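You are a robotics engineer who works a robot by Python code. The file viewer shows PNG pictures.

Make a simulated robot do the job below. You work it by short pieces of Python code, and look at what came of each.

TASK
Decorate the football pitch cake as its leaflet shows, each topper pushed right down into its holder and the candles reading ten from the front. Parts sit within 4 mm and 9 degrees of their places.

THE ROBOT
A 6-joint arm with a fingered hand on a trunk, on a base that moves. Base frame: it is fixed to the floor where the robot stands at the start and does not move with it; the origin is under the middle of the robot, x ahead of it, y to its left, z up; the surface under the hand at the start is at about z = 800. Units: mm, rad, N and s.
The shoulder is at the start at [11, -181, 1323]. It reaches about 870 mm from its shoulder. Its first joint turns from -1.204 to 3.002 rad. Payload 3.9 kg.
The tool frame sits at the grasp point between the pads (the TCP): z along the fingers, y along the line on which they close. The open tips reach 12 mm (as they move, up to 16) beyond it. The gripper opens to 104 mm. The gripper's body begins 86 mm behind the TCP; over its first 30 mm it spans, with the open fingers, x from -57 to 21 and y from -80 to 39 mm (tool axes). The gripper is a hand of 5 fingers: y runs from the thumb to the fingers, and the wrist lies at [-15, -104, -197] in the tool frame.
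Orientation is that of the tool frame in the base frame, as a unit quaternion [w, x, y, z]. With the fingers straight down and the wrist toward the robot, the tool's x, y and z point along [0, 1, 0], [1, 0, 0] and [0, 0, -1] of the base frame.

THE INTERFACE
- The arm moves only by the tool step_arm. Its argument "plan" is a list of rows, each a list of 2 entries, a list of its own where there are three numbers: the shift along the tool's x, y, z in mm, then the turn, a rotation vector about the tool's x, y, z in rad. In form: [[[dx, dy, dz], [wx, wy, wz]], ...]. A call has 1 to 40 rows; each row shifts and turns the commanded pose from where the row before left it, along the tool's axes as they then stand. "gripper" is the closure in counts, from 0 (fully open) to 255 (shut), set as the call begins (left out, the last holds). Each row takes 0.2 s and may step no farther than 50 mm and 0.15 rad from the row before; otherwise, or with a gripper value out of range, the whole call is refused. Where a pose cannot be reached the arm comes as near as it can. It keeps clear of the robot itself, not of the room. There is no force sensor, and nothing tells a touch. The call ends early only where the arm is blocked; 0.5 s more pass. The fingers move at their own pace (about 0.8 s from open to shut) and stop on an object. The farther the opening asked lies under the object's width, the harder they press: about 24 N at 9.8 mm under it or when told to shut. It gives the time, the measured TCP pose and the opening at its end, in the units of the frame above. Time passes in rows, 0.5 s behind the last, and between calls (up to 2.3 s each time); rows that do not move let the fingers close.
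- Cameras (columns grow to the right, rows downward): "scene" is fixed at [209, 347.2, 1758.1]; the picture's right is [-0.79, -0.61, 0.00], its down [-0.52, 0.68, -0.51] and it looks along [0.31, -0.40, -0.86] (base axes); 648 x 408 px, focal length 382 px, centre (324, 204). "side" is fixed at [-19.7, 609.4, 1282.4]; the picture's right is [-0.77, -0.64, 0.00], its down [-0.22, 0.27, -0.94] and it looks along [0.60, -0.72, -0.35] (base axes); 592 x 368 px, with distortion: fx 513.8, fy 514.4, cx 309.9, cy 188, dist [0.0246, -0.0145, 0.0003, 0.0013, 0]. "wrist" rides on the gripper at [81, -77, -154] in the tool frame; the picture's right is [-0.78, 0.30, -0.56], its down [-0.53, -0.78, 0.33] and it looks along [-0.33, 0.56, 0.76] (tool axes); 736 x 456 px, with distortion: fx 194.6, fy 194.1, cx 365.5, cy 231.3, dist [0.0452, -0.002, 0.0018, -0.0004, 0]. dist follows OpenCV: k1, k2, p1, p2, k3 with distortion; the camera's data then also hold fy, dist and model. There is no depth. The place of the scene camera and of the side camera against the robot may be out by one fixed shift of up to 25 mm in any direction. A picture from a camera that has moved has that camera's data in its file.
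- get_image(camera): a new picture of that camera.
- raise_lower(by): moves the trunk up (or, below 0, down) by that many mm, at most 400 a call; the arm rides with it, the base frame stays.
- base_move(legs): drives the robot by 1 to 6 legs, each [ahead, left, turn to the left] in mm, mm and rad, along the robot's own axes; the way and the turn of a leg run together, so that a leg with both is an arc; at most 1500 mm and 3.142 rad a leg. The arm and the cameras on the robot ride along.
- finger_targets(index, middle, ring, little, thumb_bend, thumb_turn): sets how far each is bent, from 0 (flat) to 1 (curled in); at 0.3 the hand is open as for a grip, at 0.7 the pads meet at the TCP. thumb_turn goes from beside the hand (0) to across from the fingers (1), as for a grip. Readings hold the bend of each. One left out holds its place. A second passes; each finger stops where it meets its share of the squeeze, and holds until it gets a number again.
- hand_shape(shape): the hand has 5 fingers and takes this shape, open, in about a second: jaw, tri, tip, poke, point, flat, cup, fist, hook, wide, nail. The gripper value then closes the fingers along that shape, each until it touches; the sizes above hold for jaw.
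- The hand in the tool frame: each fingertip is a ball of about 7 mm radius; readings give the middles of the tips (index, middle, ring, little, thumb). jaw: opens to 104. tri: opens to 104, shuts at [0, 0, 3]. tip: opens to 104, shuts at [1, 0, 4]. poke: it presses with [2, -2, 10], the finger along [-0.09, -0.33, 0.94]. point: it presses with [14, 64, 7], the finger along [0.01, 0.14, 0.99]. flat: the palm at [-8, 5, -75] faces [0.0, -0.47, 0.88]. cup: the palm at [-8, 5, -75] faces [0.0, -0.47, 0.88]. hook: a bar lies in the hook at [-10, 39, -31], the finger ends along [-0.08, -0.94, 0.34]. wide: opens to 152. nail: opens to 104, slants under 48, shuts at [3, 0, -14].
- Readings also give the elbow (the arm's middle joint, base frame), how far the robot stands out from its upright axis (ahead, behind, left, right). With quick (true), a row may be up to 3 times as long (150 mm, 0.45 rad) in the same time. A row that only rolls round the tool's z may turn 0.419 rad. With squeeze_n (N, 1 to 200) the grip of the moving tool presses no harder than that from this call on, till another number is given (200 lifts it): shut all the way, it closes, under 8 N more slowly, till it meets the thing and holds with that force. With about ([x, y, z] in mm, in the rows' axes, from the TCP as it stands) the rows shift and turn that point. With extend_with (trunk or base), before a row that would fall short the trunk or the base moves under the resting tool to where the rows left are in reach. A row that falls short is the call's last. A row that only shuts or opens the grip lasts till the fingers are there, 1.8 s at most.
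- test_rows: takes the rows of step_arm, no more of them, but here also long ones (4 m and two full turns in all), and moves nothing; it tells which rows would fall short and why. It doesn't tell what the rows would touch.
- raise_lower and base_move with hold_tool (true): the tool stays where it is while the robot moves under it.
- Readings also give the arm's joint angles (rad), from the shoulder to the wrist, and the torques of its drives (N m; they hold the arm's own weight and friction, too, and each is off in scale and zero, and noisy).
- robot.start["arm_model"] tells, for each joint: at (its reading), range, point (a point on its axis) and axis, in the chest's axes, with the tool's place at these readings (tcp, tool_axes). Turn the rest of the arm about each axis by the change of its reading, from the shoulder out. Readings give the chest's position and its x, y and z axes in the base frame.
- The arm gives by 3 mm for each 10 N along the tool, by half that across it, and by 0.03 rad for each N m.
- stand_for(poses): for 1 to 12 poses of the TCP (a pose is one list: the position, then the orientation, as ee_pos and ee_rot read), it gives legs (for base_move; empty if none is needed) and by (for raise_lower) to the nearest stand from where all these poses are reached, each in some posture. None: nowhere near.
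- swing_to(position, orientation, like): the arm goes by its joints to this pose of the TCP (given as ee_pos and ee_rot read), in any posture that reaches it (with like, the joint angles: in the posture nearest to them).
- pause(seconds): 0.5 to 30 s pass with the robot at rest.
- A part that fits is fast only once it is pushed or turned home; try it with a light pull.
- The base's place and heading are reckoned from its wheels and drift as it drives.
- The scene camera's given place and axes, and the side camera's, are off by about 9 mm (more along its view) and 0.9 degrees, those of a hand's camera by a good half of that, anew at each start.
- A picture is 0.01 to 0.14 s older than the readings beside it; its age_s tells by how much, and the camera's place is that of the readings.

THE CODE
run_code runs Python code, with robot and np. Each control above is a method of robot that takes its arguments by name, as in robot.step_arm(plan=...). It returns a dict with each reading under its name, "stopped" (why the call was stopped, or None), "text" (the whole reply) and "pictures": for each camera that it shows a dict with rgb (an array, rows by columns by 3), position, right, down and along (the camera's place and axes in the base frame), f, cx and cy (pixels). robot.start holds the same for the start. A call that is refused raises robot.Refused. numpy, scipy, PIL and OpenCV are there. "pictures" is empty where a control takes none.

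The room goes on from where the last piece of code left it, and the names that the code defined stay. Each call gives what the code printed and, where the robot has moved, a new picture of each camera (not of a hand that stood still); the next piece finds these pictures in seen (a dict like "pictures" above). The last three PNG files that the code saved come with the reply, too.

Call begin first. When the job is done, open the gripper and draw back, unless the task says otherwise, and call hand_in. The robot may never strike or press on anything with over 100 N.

Request:
begin()

```text
The code runs in /workdir/runs/start0.
time: 0.0
ee_pos: [384.8, -228.2, 1065.8]
ee_rot: [0.0, 0.707, 0.707, 0.001]
opening: 103.7
shape: jaw
bend: [0.3, 0.3, 0.3, 0.3, 0.3, 0.97]
fingertips: [[6.6, 58.1, 2.1], [-11.8, 59.3, 4.4], [-27.7, 59.2, -0.1], [-43.6, 57.4, -19.3], [-0.4, -58.6, 2.6]]
joint angles: [0.227, 0.822, 0.0, 2.293, -2.407, 1.676, -2.635]
joint torques: [11.44, 4.2, -0.41, 3.29, 0.03, -1.11, -0.14]
elbow: [91.1, -424.4, 1109.7]
trunk travel left (down, up): [-425.0, 32.0]
robot x, y, heading: [-1.5, -2.3, -0.004]
stands out: [461.0, 284.0, 284.0, 507.0]
chest position: [-29.2, -4.7, 1321.4]
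chest axes: [[1.0, 0.0, -0.0037], [0.0, 1.0, 0.0031], [0.0037, -0.0031, 1.0]]
at 0 s; pictures: scene, wrist, side
```

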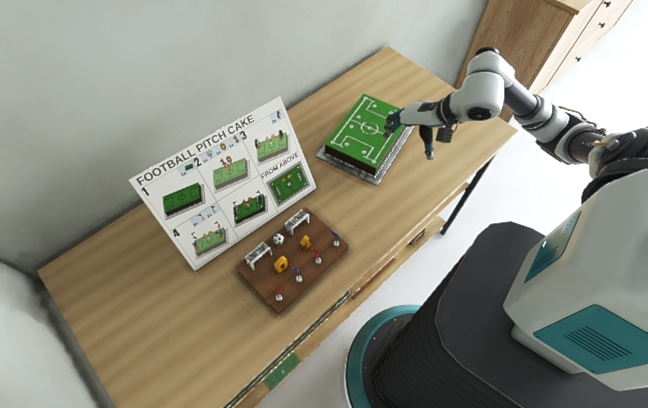

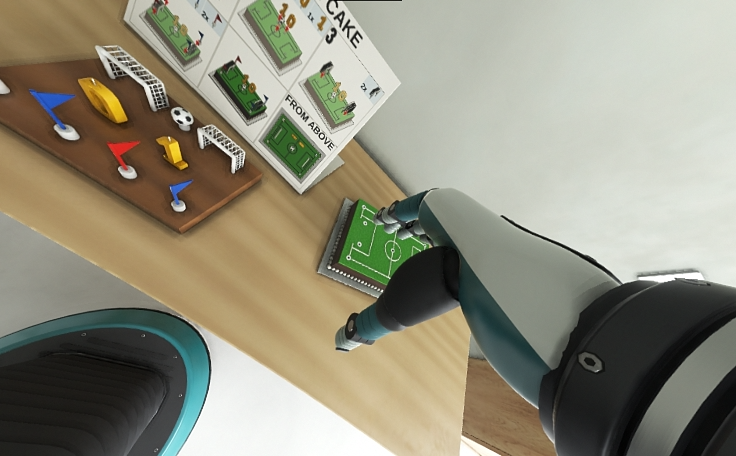

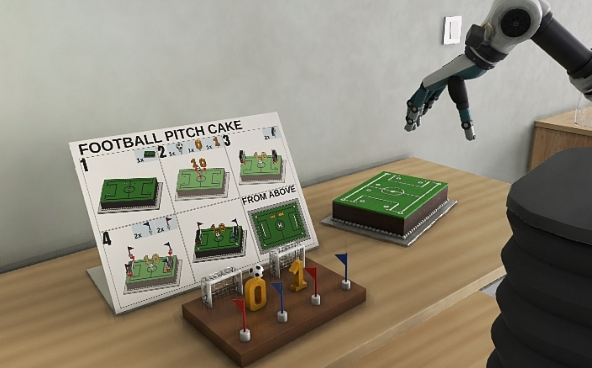

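```python
import cv2, json, time
from PIL import Image
print(robot.start.keys())
for k,v in robot.start.items():
    if k not in('pictures','text'): print(k,v)
for c,p in robot.start['pictures'].items():
    print(c,{k:(v if k!='rgb' else v.shape) for k,v in p.items()})
def up(img,box,s,name):
    x0,y0,x1,y1=box
    im=cv2.resize(img[y0:y1,x0:x1],None,fx=s,fy=s,interpolation=cv2.INTER_CUBIC)
    Image.fromarray(im).save(name)
P=robot.start['pictures']
up(P['side']['rgb'],(60,100,380,368),4,'a.png')
up(P['scene']['rgb'],(120,80,420,330),4,'b.png')
up(P['wrist']['rgb'],(0,0,440,310),3,'c.png')
```

```text
dict_keys(['stopped', 'text', 'time', 'ee_pos', 'ee_rot', 'opening', 'shape', 'bend', 'fingertips', 'joint angles', 'joint torques', 'elbow', 'trunk travel left (down, up)', 'robot x, y, heading', 'stands out', 'chest position', 'chest axes', 'pictures', 'arm_model'])
stopped None
time 0.0
ee_pos [384.8, -228.2, 1065.8]
ee_rot [0.0, 0.707, 0.707, 0.001]
opening 103.7
shape jaw
bend [0.3, 0.3, 0.3, 0.3, 0.3, 0.97]
fingertips [[6.6, 58.1, 2.1], [-11.8, 59.3, 4.4], [-27.7, 59.2, -0.1], [-43.6, 57.4, -19.3], [-0.4, -58.6, 2.6]]
joint angles [0.227, 0.822, 0.0, 2.293, -2.407, 1.676, -2.635]
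joint torques [11.44, 4.2, -0.41, 3.29, 0.03, -1.11, -0.14]
elbow [91.1, -424.4, 1109.7]
trunk travel left (down, up) [-425.0, 32.0]
robot x, y, heading [-1.5, -2.3, -0.004]
stands out [461.0, 284.0, 284.0, 507.0]
chest position [-29.2, -4.7, 1321.4]
chest axes [[1.0, 0.0, -0.0037], [0.0, 1.0, 0.0031], [0.0037, -0.0031, 1.0]]
arm_model {'at': [0.22742, 0.82153, 0.0, 2.29249, -2.40646, 1.67499, -2.63492], 'range': [[-1.15192, 2.96706], [-0.40143, 2.56563], [0.0, 0.0], [0.03491, 2.51327], [-2.86234, 2.86234], [-2.00713, 2.00713], [-3.00197, 3.00197]], 'point': [[39.7, -107.4, 1.4], [39.7, -177.1, 1.6], [54.9, -250.0, -64.0], [119.7, -420.1, -210.4], [203.4, -389.5, -162.0], [309.3, -235.5, -55.5], [342.6, -235.7, -99.3]], 'axis': [[0.0, -1.0, 0.0031], [-0.9742, -0.0007, -0.2258], [0.0, 0.0, 0.0], [-0.1653, -0.6788, 0.7154], [0.6297, 0.4857, 0.6063], [-0.3864, 0.8729, -0.2979], [0.6048, -0.0041, -0.7964]], 'slides': [False, False, False, False, False, False, False], 'tcp': [414.5, -221.5, -252.4], 'tool_axes': [[0.0, 1.0, -0.0051], [1.0, 0.0, 0.0037], [0.0037, -0.0051, -1.0]]}
scene {'position': array([ 209. ,  347.2, 1758.1]), 'right': array([-0.7944, -0.6074,  0.    ]), 'down': array([-0.5232,  0.6842, -0.5081]), 'along': array([ 0.3086, -0.4036, -0.8613]), 'f': 381.8, 'cx': 324.0, 'cy': 204.0, 'age_s': 0.021, 'rgb': (408, 648, 3)}
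wrist {'position': array([ 309.2, -147.3, 1220.4]), 'right': array([ 0.2962, -0.7769,  0.5557]), 'down': array([-0.7771, -0.5342, -0.3326]), 'along': array([ 0.5553, -0.3334, -0.762 ]), 'f': 194.6, 'cx': 365.5, 'cy': 231.3, 'fy': 194.1, 'dist': array([ 0.0452, -0.002 ,  0.0018, -0.0004,  0.    ]), 'model': 'radial', 'age_s': 0.037, 'rgb': (456, 736, 3)}
side {'position': array([ -19.7,  609.4, 1282.4]), 'right': array([-0.77 , -0.638,  0.   ]), 'down': array([-0.2203,  0.2659, -0.9385]), 'along': array([ 0.5988, -0.7227, -0.3453]), 'f': 513.8, 'cx': 309.9, 'cy': 188.0, 'fy': 514.4, 'dist': array([ 0.0246, -0.0145,  0.0003,  0.0013,  0.    ]), 'model': 'radial', 'age_s': 0.04, 'rgb': (368, 592, 3)}
at 0 s; pictures: a.png, b.png, c.png
```

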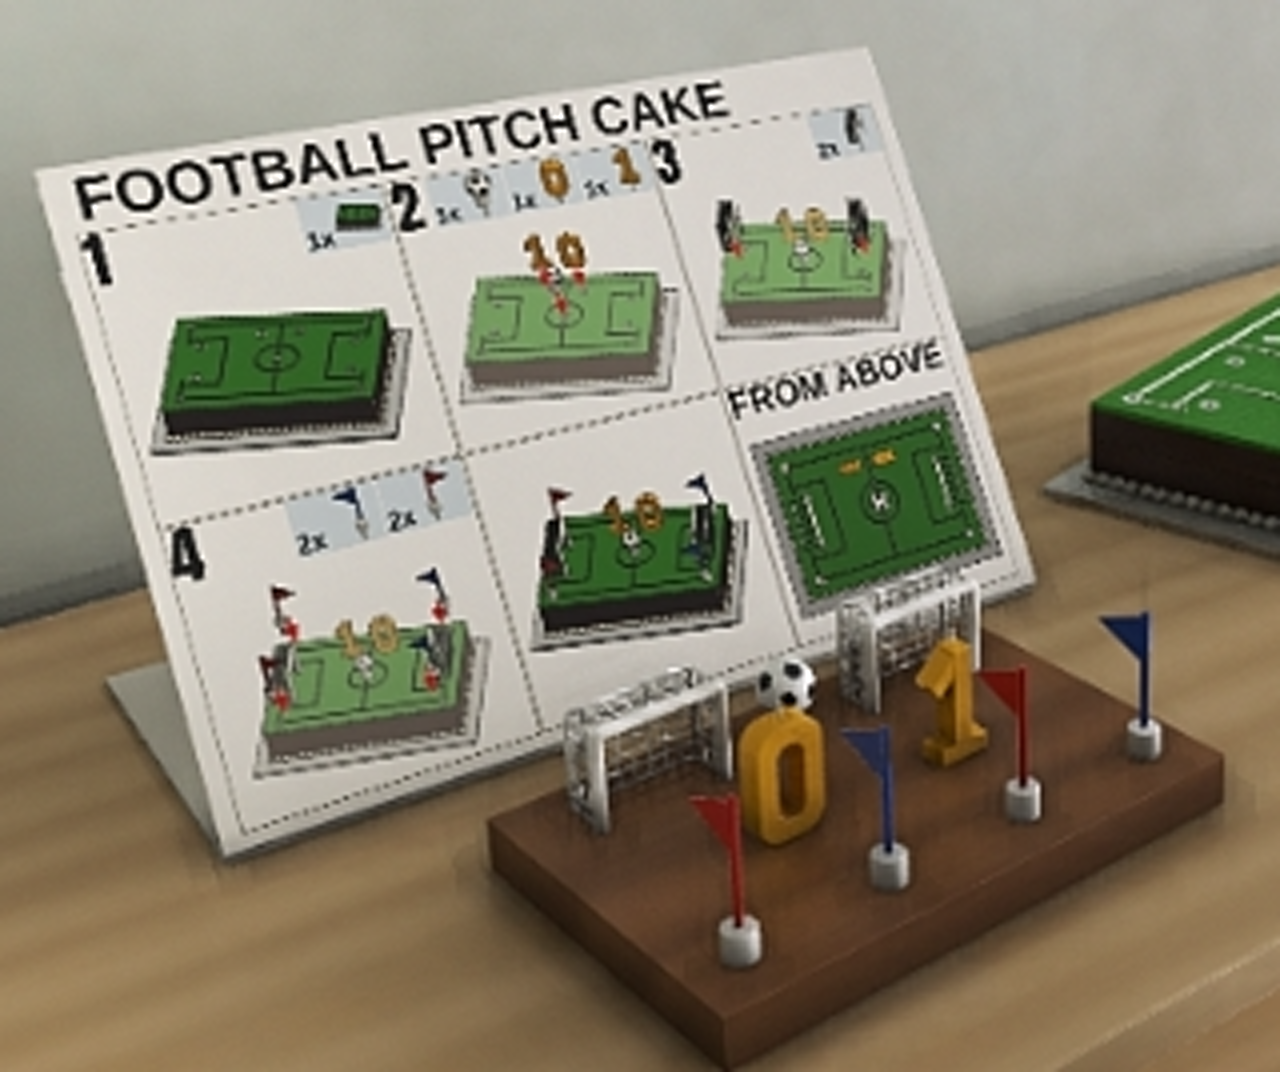

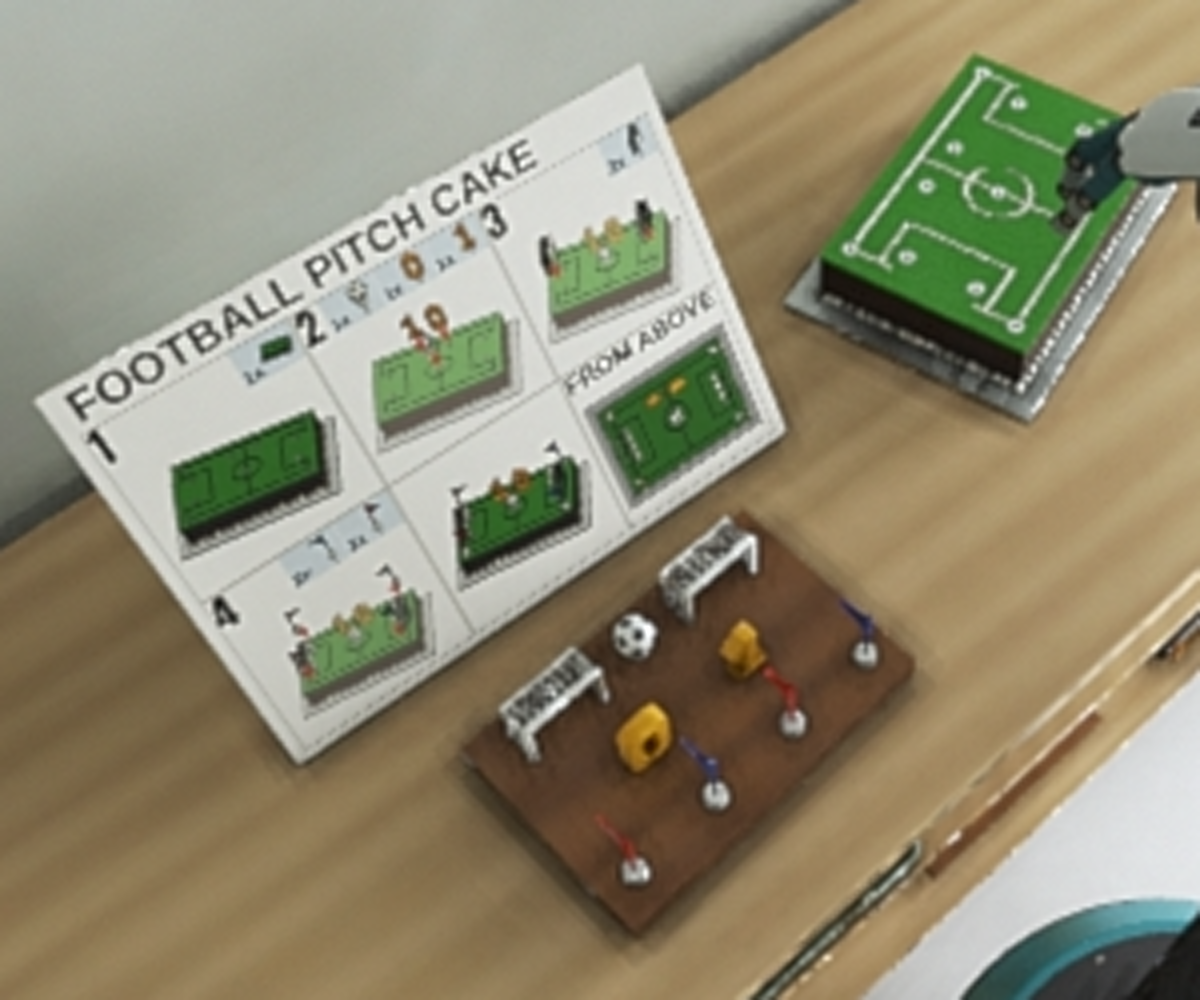

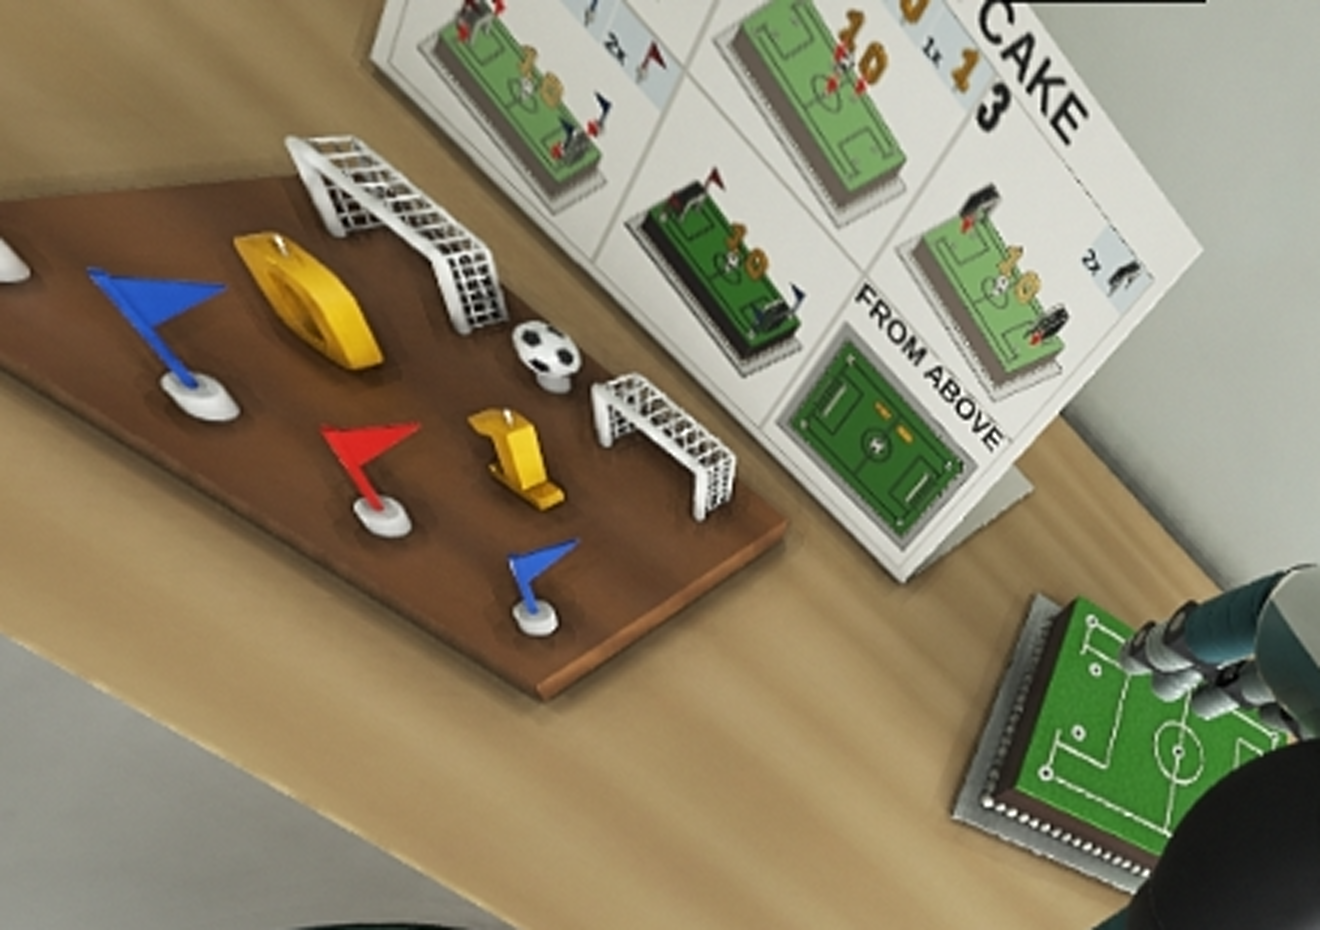

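```python
from scipy.spatial.transform import Rotation as Rot
from scipy.optimize import least_squares
np.set_printoptions(precision=2,suppress=True,linewidth=150)
def camR(p): 
    M=np.array([p['right'],p['down'],p['along']]).T
    U,_,V=np.linalg.svd(M); return U@V
def camK(p): return np.array([[p['f'],0,p['cx']],[0,p.get('fy',p['f']),p['cy']],[0,0,1.]])
def camD(p): return np.array(p.get('dist',np.zeros(5)),float)
def ray(p,uv):
    n=cv2.undistortPointsIter(np.array([[uv]],float),camK(p),camD(p),None,None,(3,100,1e-9))[0,0]
    d=camR(p)@np.array([n[0],n[1],1.]); return np.array(p['position'],float),d/np.linalg.norm(d)
def proj(p,X):
    X=np.atleast_2d(np.array(X,float)); Xc=(X-p['position'])@camR(p)
    uv,_=cv2.projectPoints(Xc,np.zeros(3),np.zeros(3),camK(p),camD(p)); return uv[:,0]
def onz(p,uv,z):
    o,d=ray(p,uv); return o+d*(z-o[2])/d[2]
def tri(obs):
    A=np.zeros((3,3));b=np.zeros(3);rs=[]
    for p,uv in obs:
        o,d=ray(p,uv);M=np.eye(3)-np.outer(d,d);A+=M;b+=M@o;rs.append((o,M))
    X=np.linalg.solve(A,b); return X,[round(float(np.linalg.norm(M@(X-o))),1) for o,M in rs]
S=lambda u,v:(120+u/4-.4,80+v/4-.4); D=lambda u,v:(60+u/4-.4,100+v/4-.4); W=lambda u,v:(u/3-.33,v/3-.33)
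sc,sd,wr=P['scene'],P['side'],P['wrist']
for n,o in dict(
 leafTL=[(sc,S(35,400)),(sd,D(35,170))],leafTR=[(sc,S(640,65)),(sd,D(868,47)),(wr,W(1203,250))],
 leafBL=[(sc,S(298,765)),(sd,D(224,856)),(wr,W(370,60))],leafBR=[(sc,S(787,432)),(sd,D(1035,580)),(wr,W(900,582))],
 ball=[(sc,S(634,636)),(sd,D(787,685)),(wr,W(546,348))],
 f1=[(sc,S(636,870)),(sd,D(740,940))],f2=[(sc,S(716,794)),(sd,D(889,866)),(wr,W(200,396))],f3=[(sc,S(793,721)),(sd,D(1023,800)),(wr,W(382,516))],f4=[(sc,S(866,653)),(sd,D(1144,740)),(wr,W(536,618))],
 f4top=[(sd,D(1146,613)),(wr,W(513,560))],
 trayc=[(sc,S(914,662)),(sd,D(1223,757)),(wr,W(538,686))],
 cakecen=[(sc,S(998,191)),(sd,(393,190)),(wr,W(1178,750))],
 cakeFL=[(sc,S(1016,325)),(wr,W(1046,773))],cakeBL=[(sc,S(850,248)),(wr,W(1091,622)),(sd,D(1133,398))]).items():
    print(n,*tri(o))
```

```text
leafTL [ 837.91  225.83 1056.22] [7.7, 7.7]
leafTR [ 734.25 -171.5  1064.04] [10.8, 13.1, 7.7]
leafBL [687.86 266.47 809.75] [7.7, 12.8, 5.7]
leafBR [ 591.8  -134.98  805.54] [11.8, 13.7, 2.4]
ball [555.47  77.24 852.85] [9.2, 13.5, 5.3]
f1 [466.35 185.2  818.61] [7.4, 7.4]
f2 [448.15 127.21 836.2 ] [10.1, 12.1, 5.4]
f3 [438.71  59.1  835.2 ] [11.5, 12.4, 5.3]
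f4 [429.44  -9.54 833.39] [12.3, 12.5, 4.7]
f4top [421.8   -8.17 893.99] [6.3, 6.3]
trayc [402.19 -28.66 825.12] [12.5, 12.1, 3.7]
cakecen [ 577.51 -397.15  851.47] [18.1, 16.8, 2.3]
cakeFL [ 518.55 -312.32  806.86] [3.8, 3.8]
cakeBL [ 637.43 -278.09  850.66] [14.7, 1.6, 15.7]
at 0 s; pictures: none, as the robot has not moved
```

```python
AM=robot.start['arm_model']
def q2R(q): q=np.array(q,float); return Rot.from_quat([q[1],q[2],q[3],q[0]]).as_matrix()
def R2q(R): q=Rot.from_matrix(R).as_quat(); return [float(q[3]),float(q[0]),float(q[1]),float(q[2])]
def rv(v): return Rot.from_rotvec(np.array(v,float)).as_matrix()
def unit(v): v=np.array(v,float); return v/np.linalg.norm(v)
R0=np.array([[0,1,0],[1,0,0],[0,0,-1.]]).T
def Rz(deg): return rv([0,0,np.radians(deg)])
last=robot.start
def pose(r=None):
    r=r or last; return np.array(r['ee_pos'],float),q2R(r['ee_rot'])
p_,R_=pose()
CAMR=R_.T@camR(wr); CAMP=R_.T@(wr['position']-p_); print(CAMR,CAMP)
JI=[0,1,3,4,5,6]
def fk(q,r=None,pts=False):
    r=r or last
    R=np.eye(3);t=np.zeros(3);J=[]
    for i in range(7):
        pt=np.array(AM['point'][i]); J.append(R@pt+t)
        if i==2: continue
        Ri=rv(unit(AM['axis'][i])*(q[i]-AM['at'][i]))
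        t=R@(pt-Ri@pt)+t; R=R@Ri
    C=np.array(r['chest axes']).T; c=np.array(r['chest position'])
    p=C@(R@np.array(AM['tcp'])+t)+c; Rt=C@R@np.array(AM['tool_axes']).T
    if pts: return p,Rt,np.array(J)@C.T+c
    return p,Rt
LO=np.array([AM['range'][i][0] for i in JI]);HI=np.array([AM['range'][i][1] for i in JI])
def ik(p,R,q0=None,r=None):
    q0=np.array(q0 if q0 is not None else last['joint angles'],float)
    def f(x):
        q=np.zeros(7);q[JI]=x;pp,RR=fk(q,r)
        return np.r_[pp-p,300*Rot.from_matrix(RR@R.T).as_rotvec()]
    s=least_squares(f,np.clip(q0[JI],LO+1e-3,HI-1e-3),bounds=(LO,HI),max_nfev=60)
    q=np.zeros(7);q[JI]=s.x; return q,float(np.linalg.norm(s.fun))
print(fk(last['joint angles'],pts=True))
CMD=[np.array([384.8,-228.2,1065.8]),R_.copy()]
def rows_to(p0,R0_,p,R,step=30,ang=0.12):
    w=Rot.from_matrix(R0_.T@R).as_rotvec()
    n=int(max(1,np.ceil(np.linalg.norm(p-p0)/step-1e-6),np.ceil(np.linalg.norm(w)/ang-1e-6)))
    rows=[];Rc=R0_.copy()
    for i in range(n):
        rows.append([[float(x) for x in Rc.T@(p-p0)/n],[float(x) for x in w/n]]); Rc=Rc@rv(w/n)
    return rows
LOG=[]
def upd(r):
    global last
    last=r
    if r.get('stopped'): print('STOPPED:',r['stopped'])
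    return r
def goto(p,R=None,step=30,ang=0.12,quiet=False,**kw):
    p=np.array(p,float); R=CMD[1] if R is None else R
    rows=rows_to(CMD[0],CMD[1],p,R,step,ang)
    for i in range(0,len(rows),40):
        r=upd(robot.step_arm(plan=rows[i:i+40],**kw))
        if r.get('stopped'):
            CMD[0],CMD[1]=pose(r); print(r['text']); return r
    CMD[0],CMD[1]=p.copy(),R.copy()
    pm,Rm=pose(r)
    if not quiet: print('at',pm,'err',pm-p,'rot',np.degrees(Rot.from_matrix(Rm@R.T).as_rotvec()),'open',r['opening'],'q',r['joint angles'])
    return r
def test(p,R):
    return robot.test_rows(plan=rows_to(CMD[0],CMD[1],np.array(p,float),R,45,0.14))['text']
LTL=np.array([838,226,1056.]);LU=unit([-100,-399,0]);LV=unit([-146,37,-252]);LN=np.cross(LV,LU);print(LN)
HB=np.array([[x,y,z] for x in(-58,24) for y in(-68,74) for z in(-129,11)],float)
def clear(p,R):
    X=HB@R.T+p; return 'leaf dist %.0f minz %.0f'%(((X-LTL)@LN).min(),X[:,2].min())
R1=Rz(5)@rv([0,-0.35,0])@R0
for p in ([600,40,1040],[620,40,1080],[580,-40,1000]):
    p=np.array(p,float);print(p,clear(p,R1),'cam',p+R1@CAMP,(p+R1@CAMP-LTL)@LN,R1@CAMR[:,2],ik(p,R1))
print(test([600,40,1040],R1))
```

```text
[[-0.78 -0.53 -0.33]
 [ 0.3  -0.78  0.55]
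 [-0.56  0.33  0.76]] [  81.12  -75.38 -154.59]
(array([ 384.1 , -225.68, 1066.63]), array([[ 0.,  1., -0.],
       [ 1., -0., -0.],
       [-0., -0., -1.]]), array([[  10.51, -112.1 , 1322.32],
       [  10.51, -181.8 , 1322.3 ],
       [  25.43, -254.53, 1256.45],
       [  89.61, -424.25, 1109.33],
       [ 173.48, -393.76, 1157.5 ],
       [ 279.77, -240.  , 1263.97],
       [ 312.87, -240.13, 1220.02]]))
[-0.83  0.21  0.51]
[ 600.   40. 1040.] leaf dist 83 minz 1006 cam [ 469.58  110.02 1159.37] 335.582705147866 [ 0.81 -0.27 -0.53] (array([ 0.47, -0.03,  0.  ,  1.69, -2.86,  1.22, -3.  ]), 132.98113450183666)
[ 620.   40. 1080.] leaf dist 87 minz 1046 cam [ 489.58  110.02 1199.37] 339.451497765261 [ 0.81 -0.27 -0.53] (array([ 0.58, -0.04,  0.  ,  1.64, -2.86,  1.28, -3.  ]), 128.94757965441198)
[ 580.  -40. 1000.] leaf dist 63 minz 966 cam [ 449.58   30.02 1119.37] 315.0198074006153 [ 0.81 -0.27 -0.53] (array([ 0.31,  0.1 ,  0.  ,  1.82, -2.86,  1.15, -3.  ]), 95.90631856954954)
would fall short: row 3, 4, 5, 6, 7, 8 (row 3: joint 4, 6 at its end (1 is at the shoulder); short by 28.0 mm and 0.035 rad; no clear posture reaches the last pose from here; it does with the base 0.0 mm ahead and 200.0 to the left; with extend_with the robot looks for a place from which the rows are in reach)
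fingertips at the last pose, as now bent (base frame): [[655.0, 52.0, 1057.0], [658.0, 35.0, 1057.0], [658.0, 18.0, 1061.0], [651.0, 3.0, 1078.0], [546.0, 37.0, 1019.0]]
at 0 s; pictures: scene, wrist, side
```

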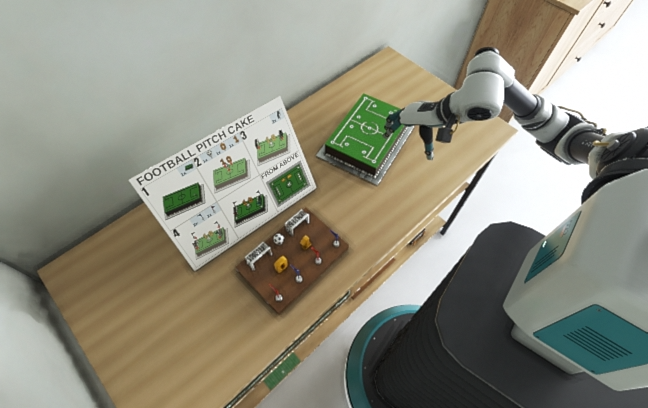

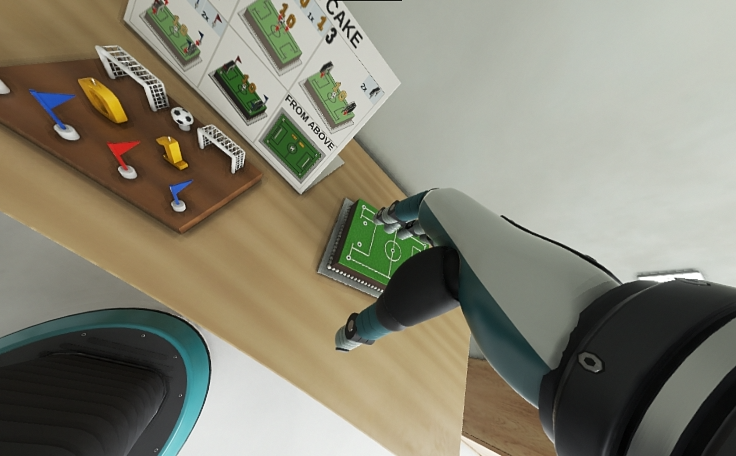

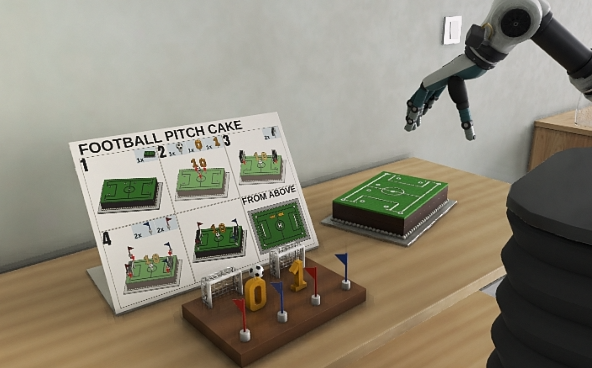

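```python
qA=np.array(last['joint angles']); qB=qA.copy(); qB[4]+=np.pi; qB[5]*=-1; qB[6]+=np.pi
def marg(q): return float(np.minimum(q[JI]-LO,HI-q[JI]).min())
for nm,p in dict(f1=[466,185,850],f4=[429,-10,850],ball=[555,77,860],goalL=[575,160,870],cakeC=[560,-400,870],cakeFL=[470,-340,870],cakeBR=[660,-480,870]).items():
    print(nm)
    for yaw in range(-90,151,30):
        R=Rz(yaw)@R0; s='  %4d '%yaw
        for q0 in (qA,qB):
            q,e=ik(np.array(p,float),R,q0); s+=' | %s e%4.0f m%.2f'%(q[JI],e,marg(q)) if e<1 else ' | ---- e%4.0f'%e+' '*35
        print(s)
```

```text
f1
   -90  | ---- e 311                                    | ---- e 241                                   
   -60  | ---- e 312                                    | ---- e 238                                   
   -30  | ---- e 237                                    | ---- e 198                                   
     0  | ---- e 202                                    | ---- e 194                                   
    30  | ---- e 227                                    | ---- e 150                                   
    60  | ---- e 326                                    | ---- e 108                                   
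    90  | ---- e 465                                    | ---- e  68                                   
   120  | ---- e 556                                    | ---- e  69                                   
   150  | ---- e 633                                    | ---- e 104                                   
f4
   -90  | ---- e 247                                    | ---- e 116                                   
   -60  | ---- e 221                                    | ---- e 126                                   
   -30  | ---- e 162                                    | ---- e 113                                   
     0  | ---- e 108                                    | ---- e  80                                   
    30  | ---- e 192                                    | ---- e  38                                   
    60  | ---- e 277                                    | [ 0.15 -0.4   1.7   0.16 -1.52 -1.04] e   1 m0.00
    90  | ---- e 238                                    | [ 0.31 -0.32  1.53  0.35 -1.77 -1.4 ] e   0 m0.09
   120  | ---- e 283                                    | [ 0.48 -0.31  1.26  0.36 -1.97 -1.81] e   0 m0.03
   150  | ---- e 331                                    | ---- e  13                                   
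ball
   -90  | ---- e 287                                    | ---- e 136                                   
   -60  | ---- e 266                                    | ---- e 124                                   
   -30  | ---- e 197                                    | ---- e 106                                   
     0  | ---- e 150                                    | ---- e  89                                   
    30  | ---- e 218                                    | ---- e  49                                   
    60  | ---- e 337                                    | ---- e   8                                   
    90  | ---- e 354                                    | [ 0.92 -0.34  0.52  0.43 -1.31 -1.4 ] e   0 m0.06
   120  | ---- e 398                                    | ---- e  36                                   
   150  | ---- e 646                                    | ---- e  70                                   
goalL
   -90  | ---- e 300                                    | ---- e 204                                   
   -60  | ---- e 272                                    | ---- e 188                                   
   -30  | ---- e 203                                    | ---- e 156                                   
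     0  | ---- e 148                                    | ---- e 128                                   
    30  | ---- e 205                                    | ---- e  85                                   
    60  | ---- e 317                                    | ---- e  41                                   
    90  | ---- e 447                                    | ---- e  37                                   
   120  | ---- e 577                                    | ---- e  74                                   
   150  | ---- e 673                                    | ---- e 116                                   
cakeC
   -90  | ---- e 121                                    | [ 0.72  0.11  0.74 -0.57 -1.43  1.57] e   0 m0.51
   -60  | ---- e  72                                    | [ 0.52  0.17  1.09 -0.4  -1.26  1.05] e   0 m0.57
   -30  | ---- e   4                                    | [ 0.42  0.27  1.27 -0.04 -1.11  0.5 ] e   0 m0.67
     0  | ---- e  79                                    | [ 0.42  0.4   1.28  0.44 -1.08 -0.12] e   0 m0.80
    30  | ---- e 195                                    | [ 0.56  0.47  1.08  0.85 -1.21 -0.8 ] e   0 m0.80
    60  | ---- e 119                                    | ---- e   5                                   
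    90  | ---- e 146                                    | ---- e  43                                   
   120  | ---- e 173                                    | ---- e  70                                   
   150  | ---- e 224                                    | ---- e  81                                   
cakeFL
   -90  | ---- e 103                                    | [ 0.36  0.01  1.33 -0.64 -1.67  1.5 ] e   0 m0.34
   -60  | ---- e  66                                    | [ 0.21  0.06  1.56 -0.49 -1.43  1.03] e   0 m0.46
   -30  | ---- e   8                                    | [ 0.11  0.19  1.71 -0.14 -1.26  0.56] e   0 m0.59
     0  | ---- e  25                                    | [ 0.07  0.38  1.76  0.34 -1.17  0.08] e   0 m0.75
    30  | ---- e 134                                    | [ 0.14  0.52  1.68  0.83 -1.22 -0.49] e   0 m0.79
    60  | ---- e  68                                    | [ 0.32  0.54  1.45  1.1  -1.48 -1.08] e   0 m0.53
    90  | ---- e  91                                    | [ 0.56  0.45  1.13  1.04 -1.81 -1.63] e   0 m0.20
   120  | ---- e 121                                    | [ 0.81  0.33  0.73  0.72 -2.   -2.23] e   0 m0.01
   150  | ---- e 183                                    | ---- e   2                                   
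cakeBR
   -90  | ---- e 152                                    | ---- e  63                                   
   -60  | ---- e  87                                    | ---- e  32                                   
   -30  | ---- e  32                                    | ---- e  19                                   
     0  | ---- e 141                                    | ---- e  31                                   
    30  | ---- e 265                                    | ---- e  62                                   
    60  | ---- e 194                                    | ---- e 102                                   
    90  | ---- e 222                                    | ---- e 139                                   
   120  | ---- e 247                                    | ---- e 165                                   
   150  | ---- e 288                                    | ---- e 175
at 0 s; pictures: none, as the robot has not moved
```

```python
for uv in [(517,128),(440,205),(350,293),(232,404),(386,46),(38,271)]: print(uv,onz(sc,uv,800))
for uv in [(506,266),(400,322)]: print(uv,onz(sd,uv,800))
for uv in [(0,212),(180,312),(460,455),(470,300)]: print(uv,onz(wr,uv,800))
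pt=np.array([400,-300,1100.]); q,e=ik(pt,R0,qB); print(q,e)
try:
    r=upd(robot.swing_to(position=pt.tolist(),orientation=R2q(R0),like=q.tolist())); print(r['text']); CMD[0],CMD[1]=pt,R0.copy()
except robot.Refused as ex: print('refused',ex)
```

```text
(517, 128) [ 223.1  -720.17  800.  ]
(440, 205) [ 282.18 -304.06  800.  ]
(350, 293) [338.63  68.02 800.  ]
(232, 404) [401.03 433.16 800.  ]
(386, 46) [ 791.93 -808.61  800.  ]
(38, 271) [1027.37  520.03  800.  ]
(506, 266) [ 251.   -306.86  800.  ]
(400, 322) [313.63 -17.18 800.  ]
(0, 212) [341.72 111.45 800.  ]
(180, 312) [302.37 -98.25 800.  ]
(460, 455) [ 236.23 -761.29  800.  ]
(470, 300) [ 627.21 -815.29  800.  ]
[ 0.17  0.75  0.    2.44  0.66 -1.77  0.56] 3.9086015314885313e-13
time: 8.0
ee_pos: [400.5, -299.9, 1099.7]
ee_rot: [-0.001, 0.706, 0.708, 0.002]
opening: 103.4
shape: jaw
bend: [0.3, 0.3, 0.3, 0.3, 0.3, 0.97]
fingertips: [[6.6, 58.1, 2.1], [-11.8, 59.3, 4.4], [-27.7, 59.2, -0.1], [-43.6, 57.4, -19.3], [-0.4, -58.6, 2.6]]
joint angles: [0.18, 0.726, 0.0, 2.445, 0.654, -1.792, 0.546]
joint torques: [11.5, 4.18, -0.56, 3.8, -0.9, 0.78, -0.18]
elbow: [84.6, -402.7, 1084.6]
trunk travel left (down, up): [-425.0, 32.0]
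robot x, y, heading: [-1.5, -2.3, -0.004]
stands out: [476.0, 284.0, 284.0, 483.0]
chest position: [-29.2, -4.5, 1321.4]
chest axes: [[1.0, 0.0, -0.0038], [0.0, 1.0, 0.003], [0.0038, -0.003, 1.0]]
at 8 s; pictures: scene, wrist, side
```

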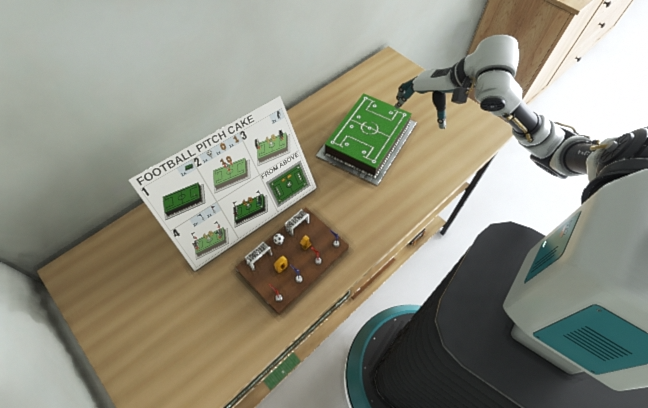

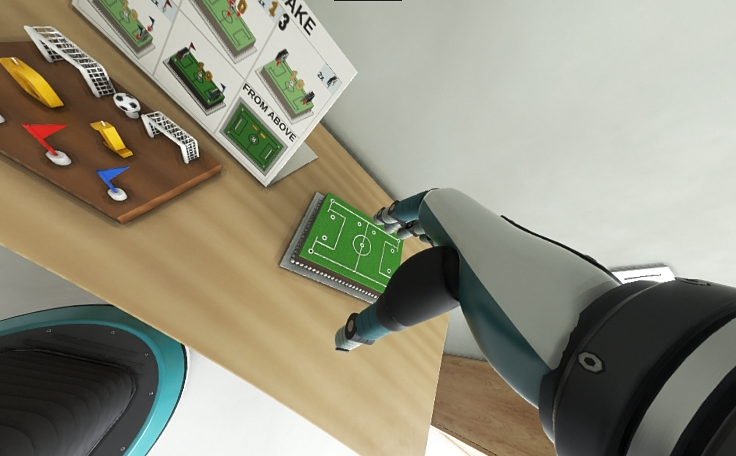

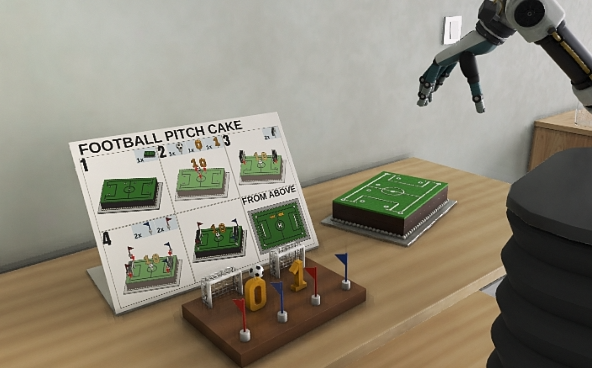

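```python
SH=[]
def snap(tag,cam='wrist'):
    r=robot.get_image(camera=cam); p=dict(r['pictures'][cam]); p['tag']=tag
    for k in('ee_pos','ee_rot','robot x, y, heading','fingertips','joint angles','opening'): p[k]=r.get(k,last.get(k))
    SH.append(p); return p
goto([520,-380,1100],R0)
r=upd(robot.raise_lower(by=-100)); print(r['text'])
CMD[0]=CMD[0]+[0,0,-100]
r=robot.get_image(camera='wrist'); print(r['text'])
```

```text
at [ 520.8 -378.9 1101.1] err [0.8 1.1 1.1] rot [0.08 0.08 0.16] open 103.4 q [0.531, 0.588, 0.0, 1.873, 0.59, -1.705, 0.164]
time: 12.0
ee_pos: [519.6, -379.6, 1001.4]
ee_rot: [0.0, 0.706, 0.708, 0.001]
opening: 103.4
shape: jaw
bend: [0.3, 0.3, 0.3, 0.3, 0.3, 0.97]
fingertips: [[6.6, 58.1, 2.1], [-11.8, 59.3, 4.4], [-27.7, 59.2, -0.1], [-43.6, 57.4, -19.3], [-0.4, -58.6, 2.6]]
joint angles: [0.539, 0.639, 0.0, 1.932, 0.637, -1.707, 0.209]
joint torques: [17.07, 4.12, -0.61, 4.55, -0.76, 1.16, -0.16]
elbow: [175.6, -379.3, 998.2]
trunk travel left (down, up): [-325.0, 132.0]
robot x, y, heading: [-1.5, -2.3, -0.004]
stands out: [596.0, 284.0, 284.0, 454.0]
chest position: [-16.0, -3.9, 1219.9]
chest axes: [[0.9988, 0.0002, -0.0492], [0.0, 1.0, 0.0032], [0.0492, -0.0032, 0.9988]]
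taken
at 12 s; pictures: scene, wrist, side
```

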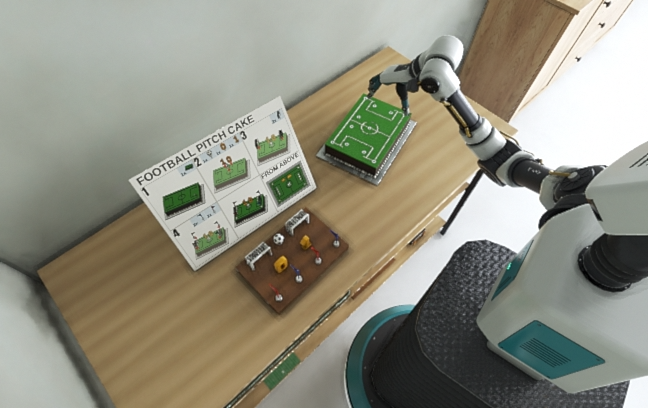

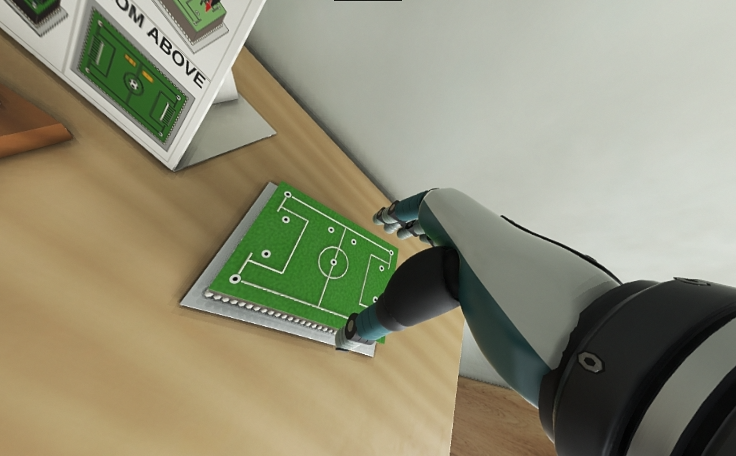

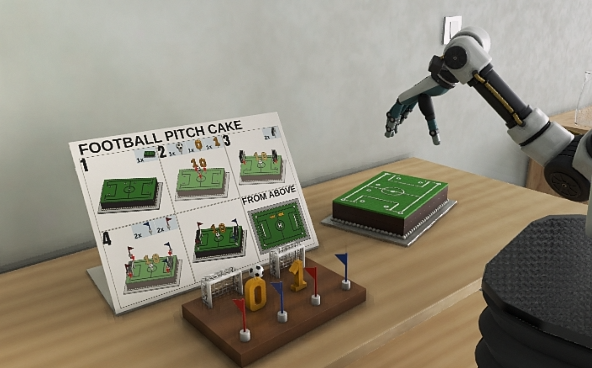

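```python
def safe_goto(p,R,m=0.03,**kw):
    q,e=ik(np.array(p,float),R)
    if e>1 or marg(q)<m: print('skip',p,q,e); return None
    return goto(p,R,**kw)
snap('c0')
views=[([560,-460,980],0),([560,-450,930],0),([540,-380,920],0),([600,-420,930],-30),([530,-470,930],-50),([500,-450,960],-75),([560,-430,960],-20),([560,-400,940],25),([570,-380,980],45),([520,-470,1000],10)]
for i,(p,y) in enumerate(views):
    if safe_goto(p,Rz(y)@R0): snap('c%d'%(i+1))
def sheet(ps,name,box=(60,60,480,420),cols=3,s=1):
    ims=[]
    for p in ps:
        im=p['rgb'][box[1]:box[3],box[0]:box[2]].copy()
        if s!=1: im=cv2.resize(im,None,fx=s,fy=s,interpolation=cv2.INTER_CUBIC)
        cv2.putText(im,p['tag'],(5,18),0,0.6,(255,0,0),2); ims.append(im)
    while len(ims)%cols: ims.append(ims[0]*0)
    Image.fromarray(np.vstack([np.hstack(ims[i:i+cols]) for i in range(0,len(ims),cols)])).save(name)
sheet(SH,'a.png',cols=4)
```

```text
at [ 561.1 -460.4  978.9] err [ 1.1 -0.4 -1.1] rot [0.24 0.08 0.32] open 103.4 q [0.653, 0.689, 0.0, 1.574, 0.693, -1.532, -0.002]
at [ 560.7 -449.4  930.7] err [0.7 0.6 0.7] rot [ 0.24 -0.08  0.32] open 103.4 q [0.562, 0.648, 0.0, 1.566, 0.649, -1.435, -0.007]
at [ 541.4 -379.4  920.1] err [1.4 0.6 0.1] rot [0.   0.   0.16] open 103.4 q [0.456, 0.525, 0.0, 1.784, 0.51, -1.517, 0.103]
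at [ 601.4 -420.1  930. ] err [ 1.4 -0.1  0. ] rot [ 0.16 -0.04  0.  ] open 103.4 q [0.702, 0.347, 0.0, 1.426, 0.042, -1.496, 0.401]
at [ 530.1 -470.7  929.9] err [ 0.1 -0.7 -0.1] rot [ 0.04 -0.11 -0.01] open 103.4 q [0.541, 0.478, 0.0, 1.611, -0.003, -1.646, 0.742]
at [ 500.4 -450.6  959.9] err [ 0.4 -0.6 -0.1] rot [ 0.04 -0.34 -0.18] open 103.4 q [0.62, 0.356, 0.0, 1.627, -0.305, -1.925, 1.007]
at [ 560.6 -429.4  958.3] err [ 0.6  0.6 -1.7] rot [0.35 0.1  0.21] open 103.4 q [0.606, 0.513, 0.0, 1.658, 0.309, -1.595, 0.319]
at [ 560.8 -398.3  939.4] err [ 0.8  1.7 -0.6] rot [ 0.06  0.1  -0.09] open 103.4 q [0.627, 0.621, 0.0, 1.562, 0.874, -1.546, -0.368]
at [ 569.1 -379.4  978.7] err [-0.9  0.6 -1.3] rot [-0.06  0.15  0.08] open 103.4 q [0.829, 0.578, 0.0, 1.41, 0.998, -1.752, -0.688]
at [ 520.  -469.9  999.6] err [ 0.   0.1 -0.4] rot [ 0.25 -0.06 -0.02] open 103.4 q [0.539, 0.913, 0.0, 1.693, 1.007, -1.487, -0.052]
at 26 s; pictures: scene, wrist, side, a.png
```

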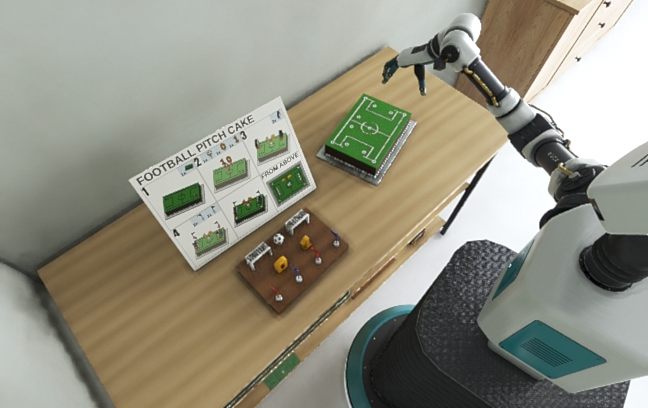

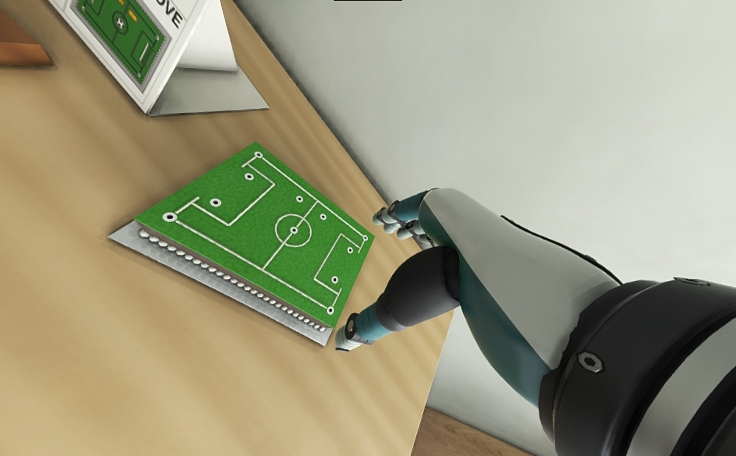

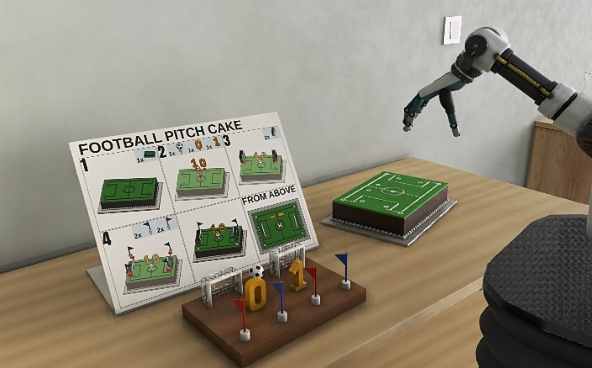

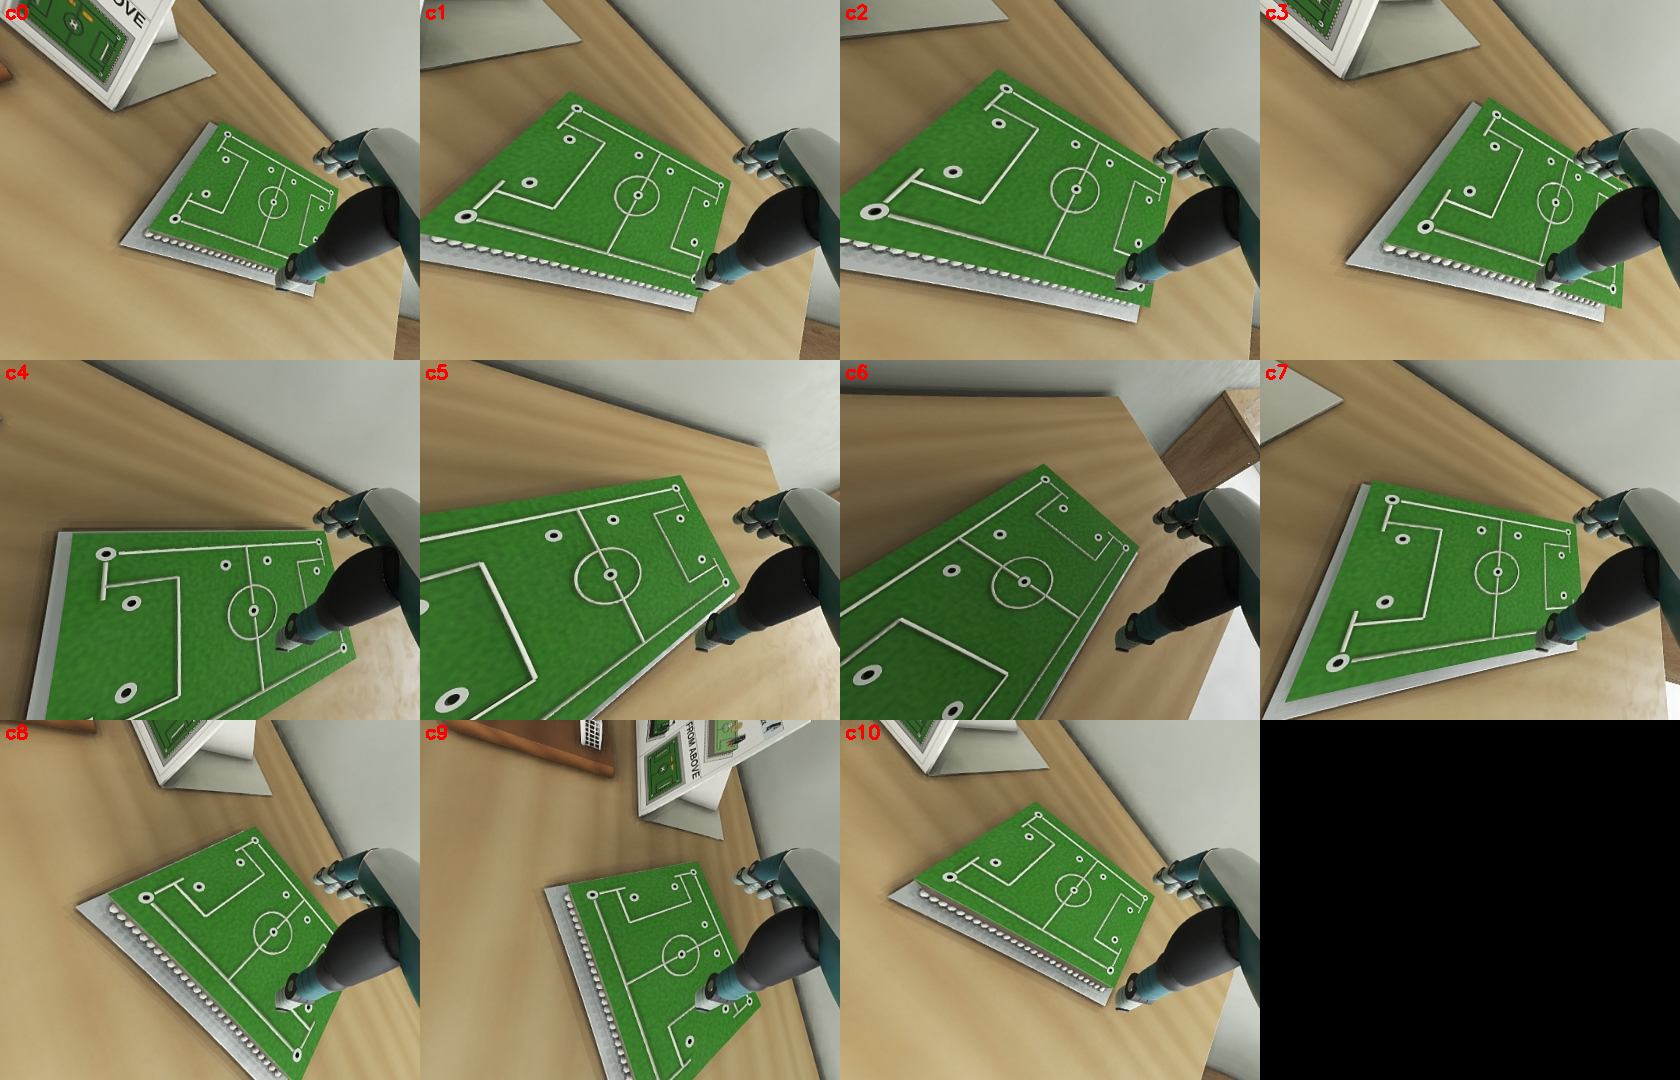

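```python
c10=SH[10]
h0=dict(FL=(170,217),BL=(259,155),GLF=(216,202),GLB=(249,177),C1=(299,199),C0=(323,217),C=(294,230),BR=(365,238),GRB=(350,250),GRF=(335,280),FR=(331,310))
print(tri([(c10,h0['C']),(SH[6],(244,281)),(SH[0],(333,262))]))
def plane_img(p,c,half,res,ex=(1,0,0),ey=(0,1,0)):
    n=int(round(half/res)); g=np.arange(-n,n+1)*res
    A,B=np.meshgrid(g,g); X=np.array(c)+A.reshape(-1,1)*np.array(ex)+B.reshape(-1,1)*np.array(ey)
    uv=fproj(p,X).astype(np.float32).reshape(len(g),len(g),2)
    return cv2.remap(p['rgb'],uv[...,0],uv[...,1],cv2.INTER_CUBIC,borderValue=(0,0,0))
def fproj(p,X):
    Xc=(np.atleast_2d(X)-p['position'])@camR(p); z=np.maximum(Xc[:,2],1e-3); x=Xc[:,0]/z;y=Xc[:,1]/z
    k1,k2,p1,p2,k3=camD(p); r2=np.minimum(x*x+y*y,9); s=1+k1*r2+k2*r2**2+k3*r2**3
    xd=x*s+2*p1*x*y+p2*(r2+2*x*x); yd=y*s+p1*(r2+2*y*y)+2*p2*x*y
    return np.c_[p['f']*xd+p['cx'],p.get('fy',p['f'])*yd+p['cy']]
H={k:onz(c10,v,850) for k,v in h0.items()}
for k in H: print(k,H[k])
Image.fromarray(np.hstack([plane_img(SH[i],H['GLF'],15,0.1) for i in (2,4,5,6)])).save('a.png')
# check the hand-eye constancy of reported data
for p in SH:
    pp,RR=pose(p); print(p['tag'],RR.T@(p['position']-pp),np.degrees(Rot.from_matrix(CAMR.T@RR.T@camR(p)).as_rotvec()))
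```

```text
(array([ 572.09, -393.67,  857.29]), [1.3, 0.5, 1.6])
FL [ 491.09 -283.13  850.  ]
BL [ 641.71 -270.37  850.  ]
GLF [ 537.29 -295.66  850.  ]
GLB [ 598.43 -290.65  850.  ]
C1 [ 627.99 -363.07  850.  ]
C0 [ 632.76 -413.86  850.  ]
C [ 577.   -393.48  850.  ]
BR [ 661.74 -503.56  850.  ]
GRB [ 617.37 -490.88  850.  ]
GRF [ 554.39 -497.48  850.  ]
FR [ 513.03 -518.16  850.  ]
c0 [  79.93  -75.36 -154.29] [ 0.1  -0.1  -0.05]
c1 [  80.79  -75.86 -154.55] [-0.03  0.03  0.12]
c2 [  80.28  -74.73 -154.27] [ 0.    0.09 -0.04]
c3 [  80.32  -77.57 -154.6 ] [ 0.15 -0.   -0.02]
c4 [  81.42  -77.01 -154.02] [ 0.18  0.13 -0.1 ]
c5 [  81.23  -75.71 -154.  ] [0.07 0.06 0.03]
c6 [  82.54  -76.14 -154.67] [ 0.1   0.06 -0.15]
c7 [  81.    -76.32 -156.7 ] [0.13 0.17 0.05]
c8 [  80.03  -76.03 -155.08] [-0.02  0.06 -0.  ]
c9 [  78.48  -75.96 -155.82] [ 0.   -0.05  0.16]
c10 [  79.73  -74.75 -155.11] [0.13 0.07 0.01]
at 26 s; pictures: a.png
```

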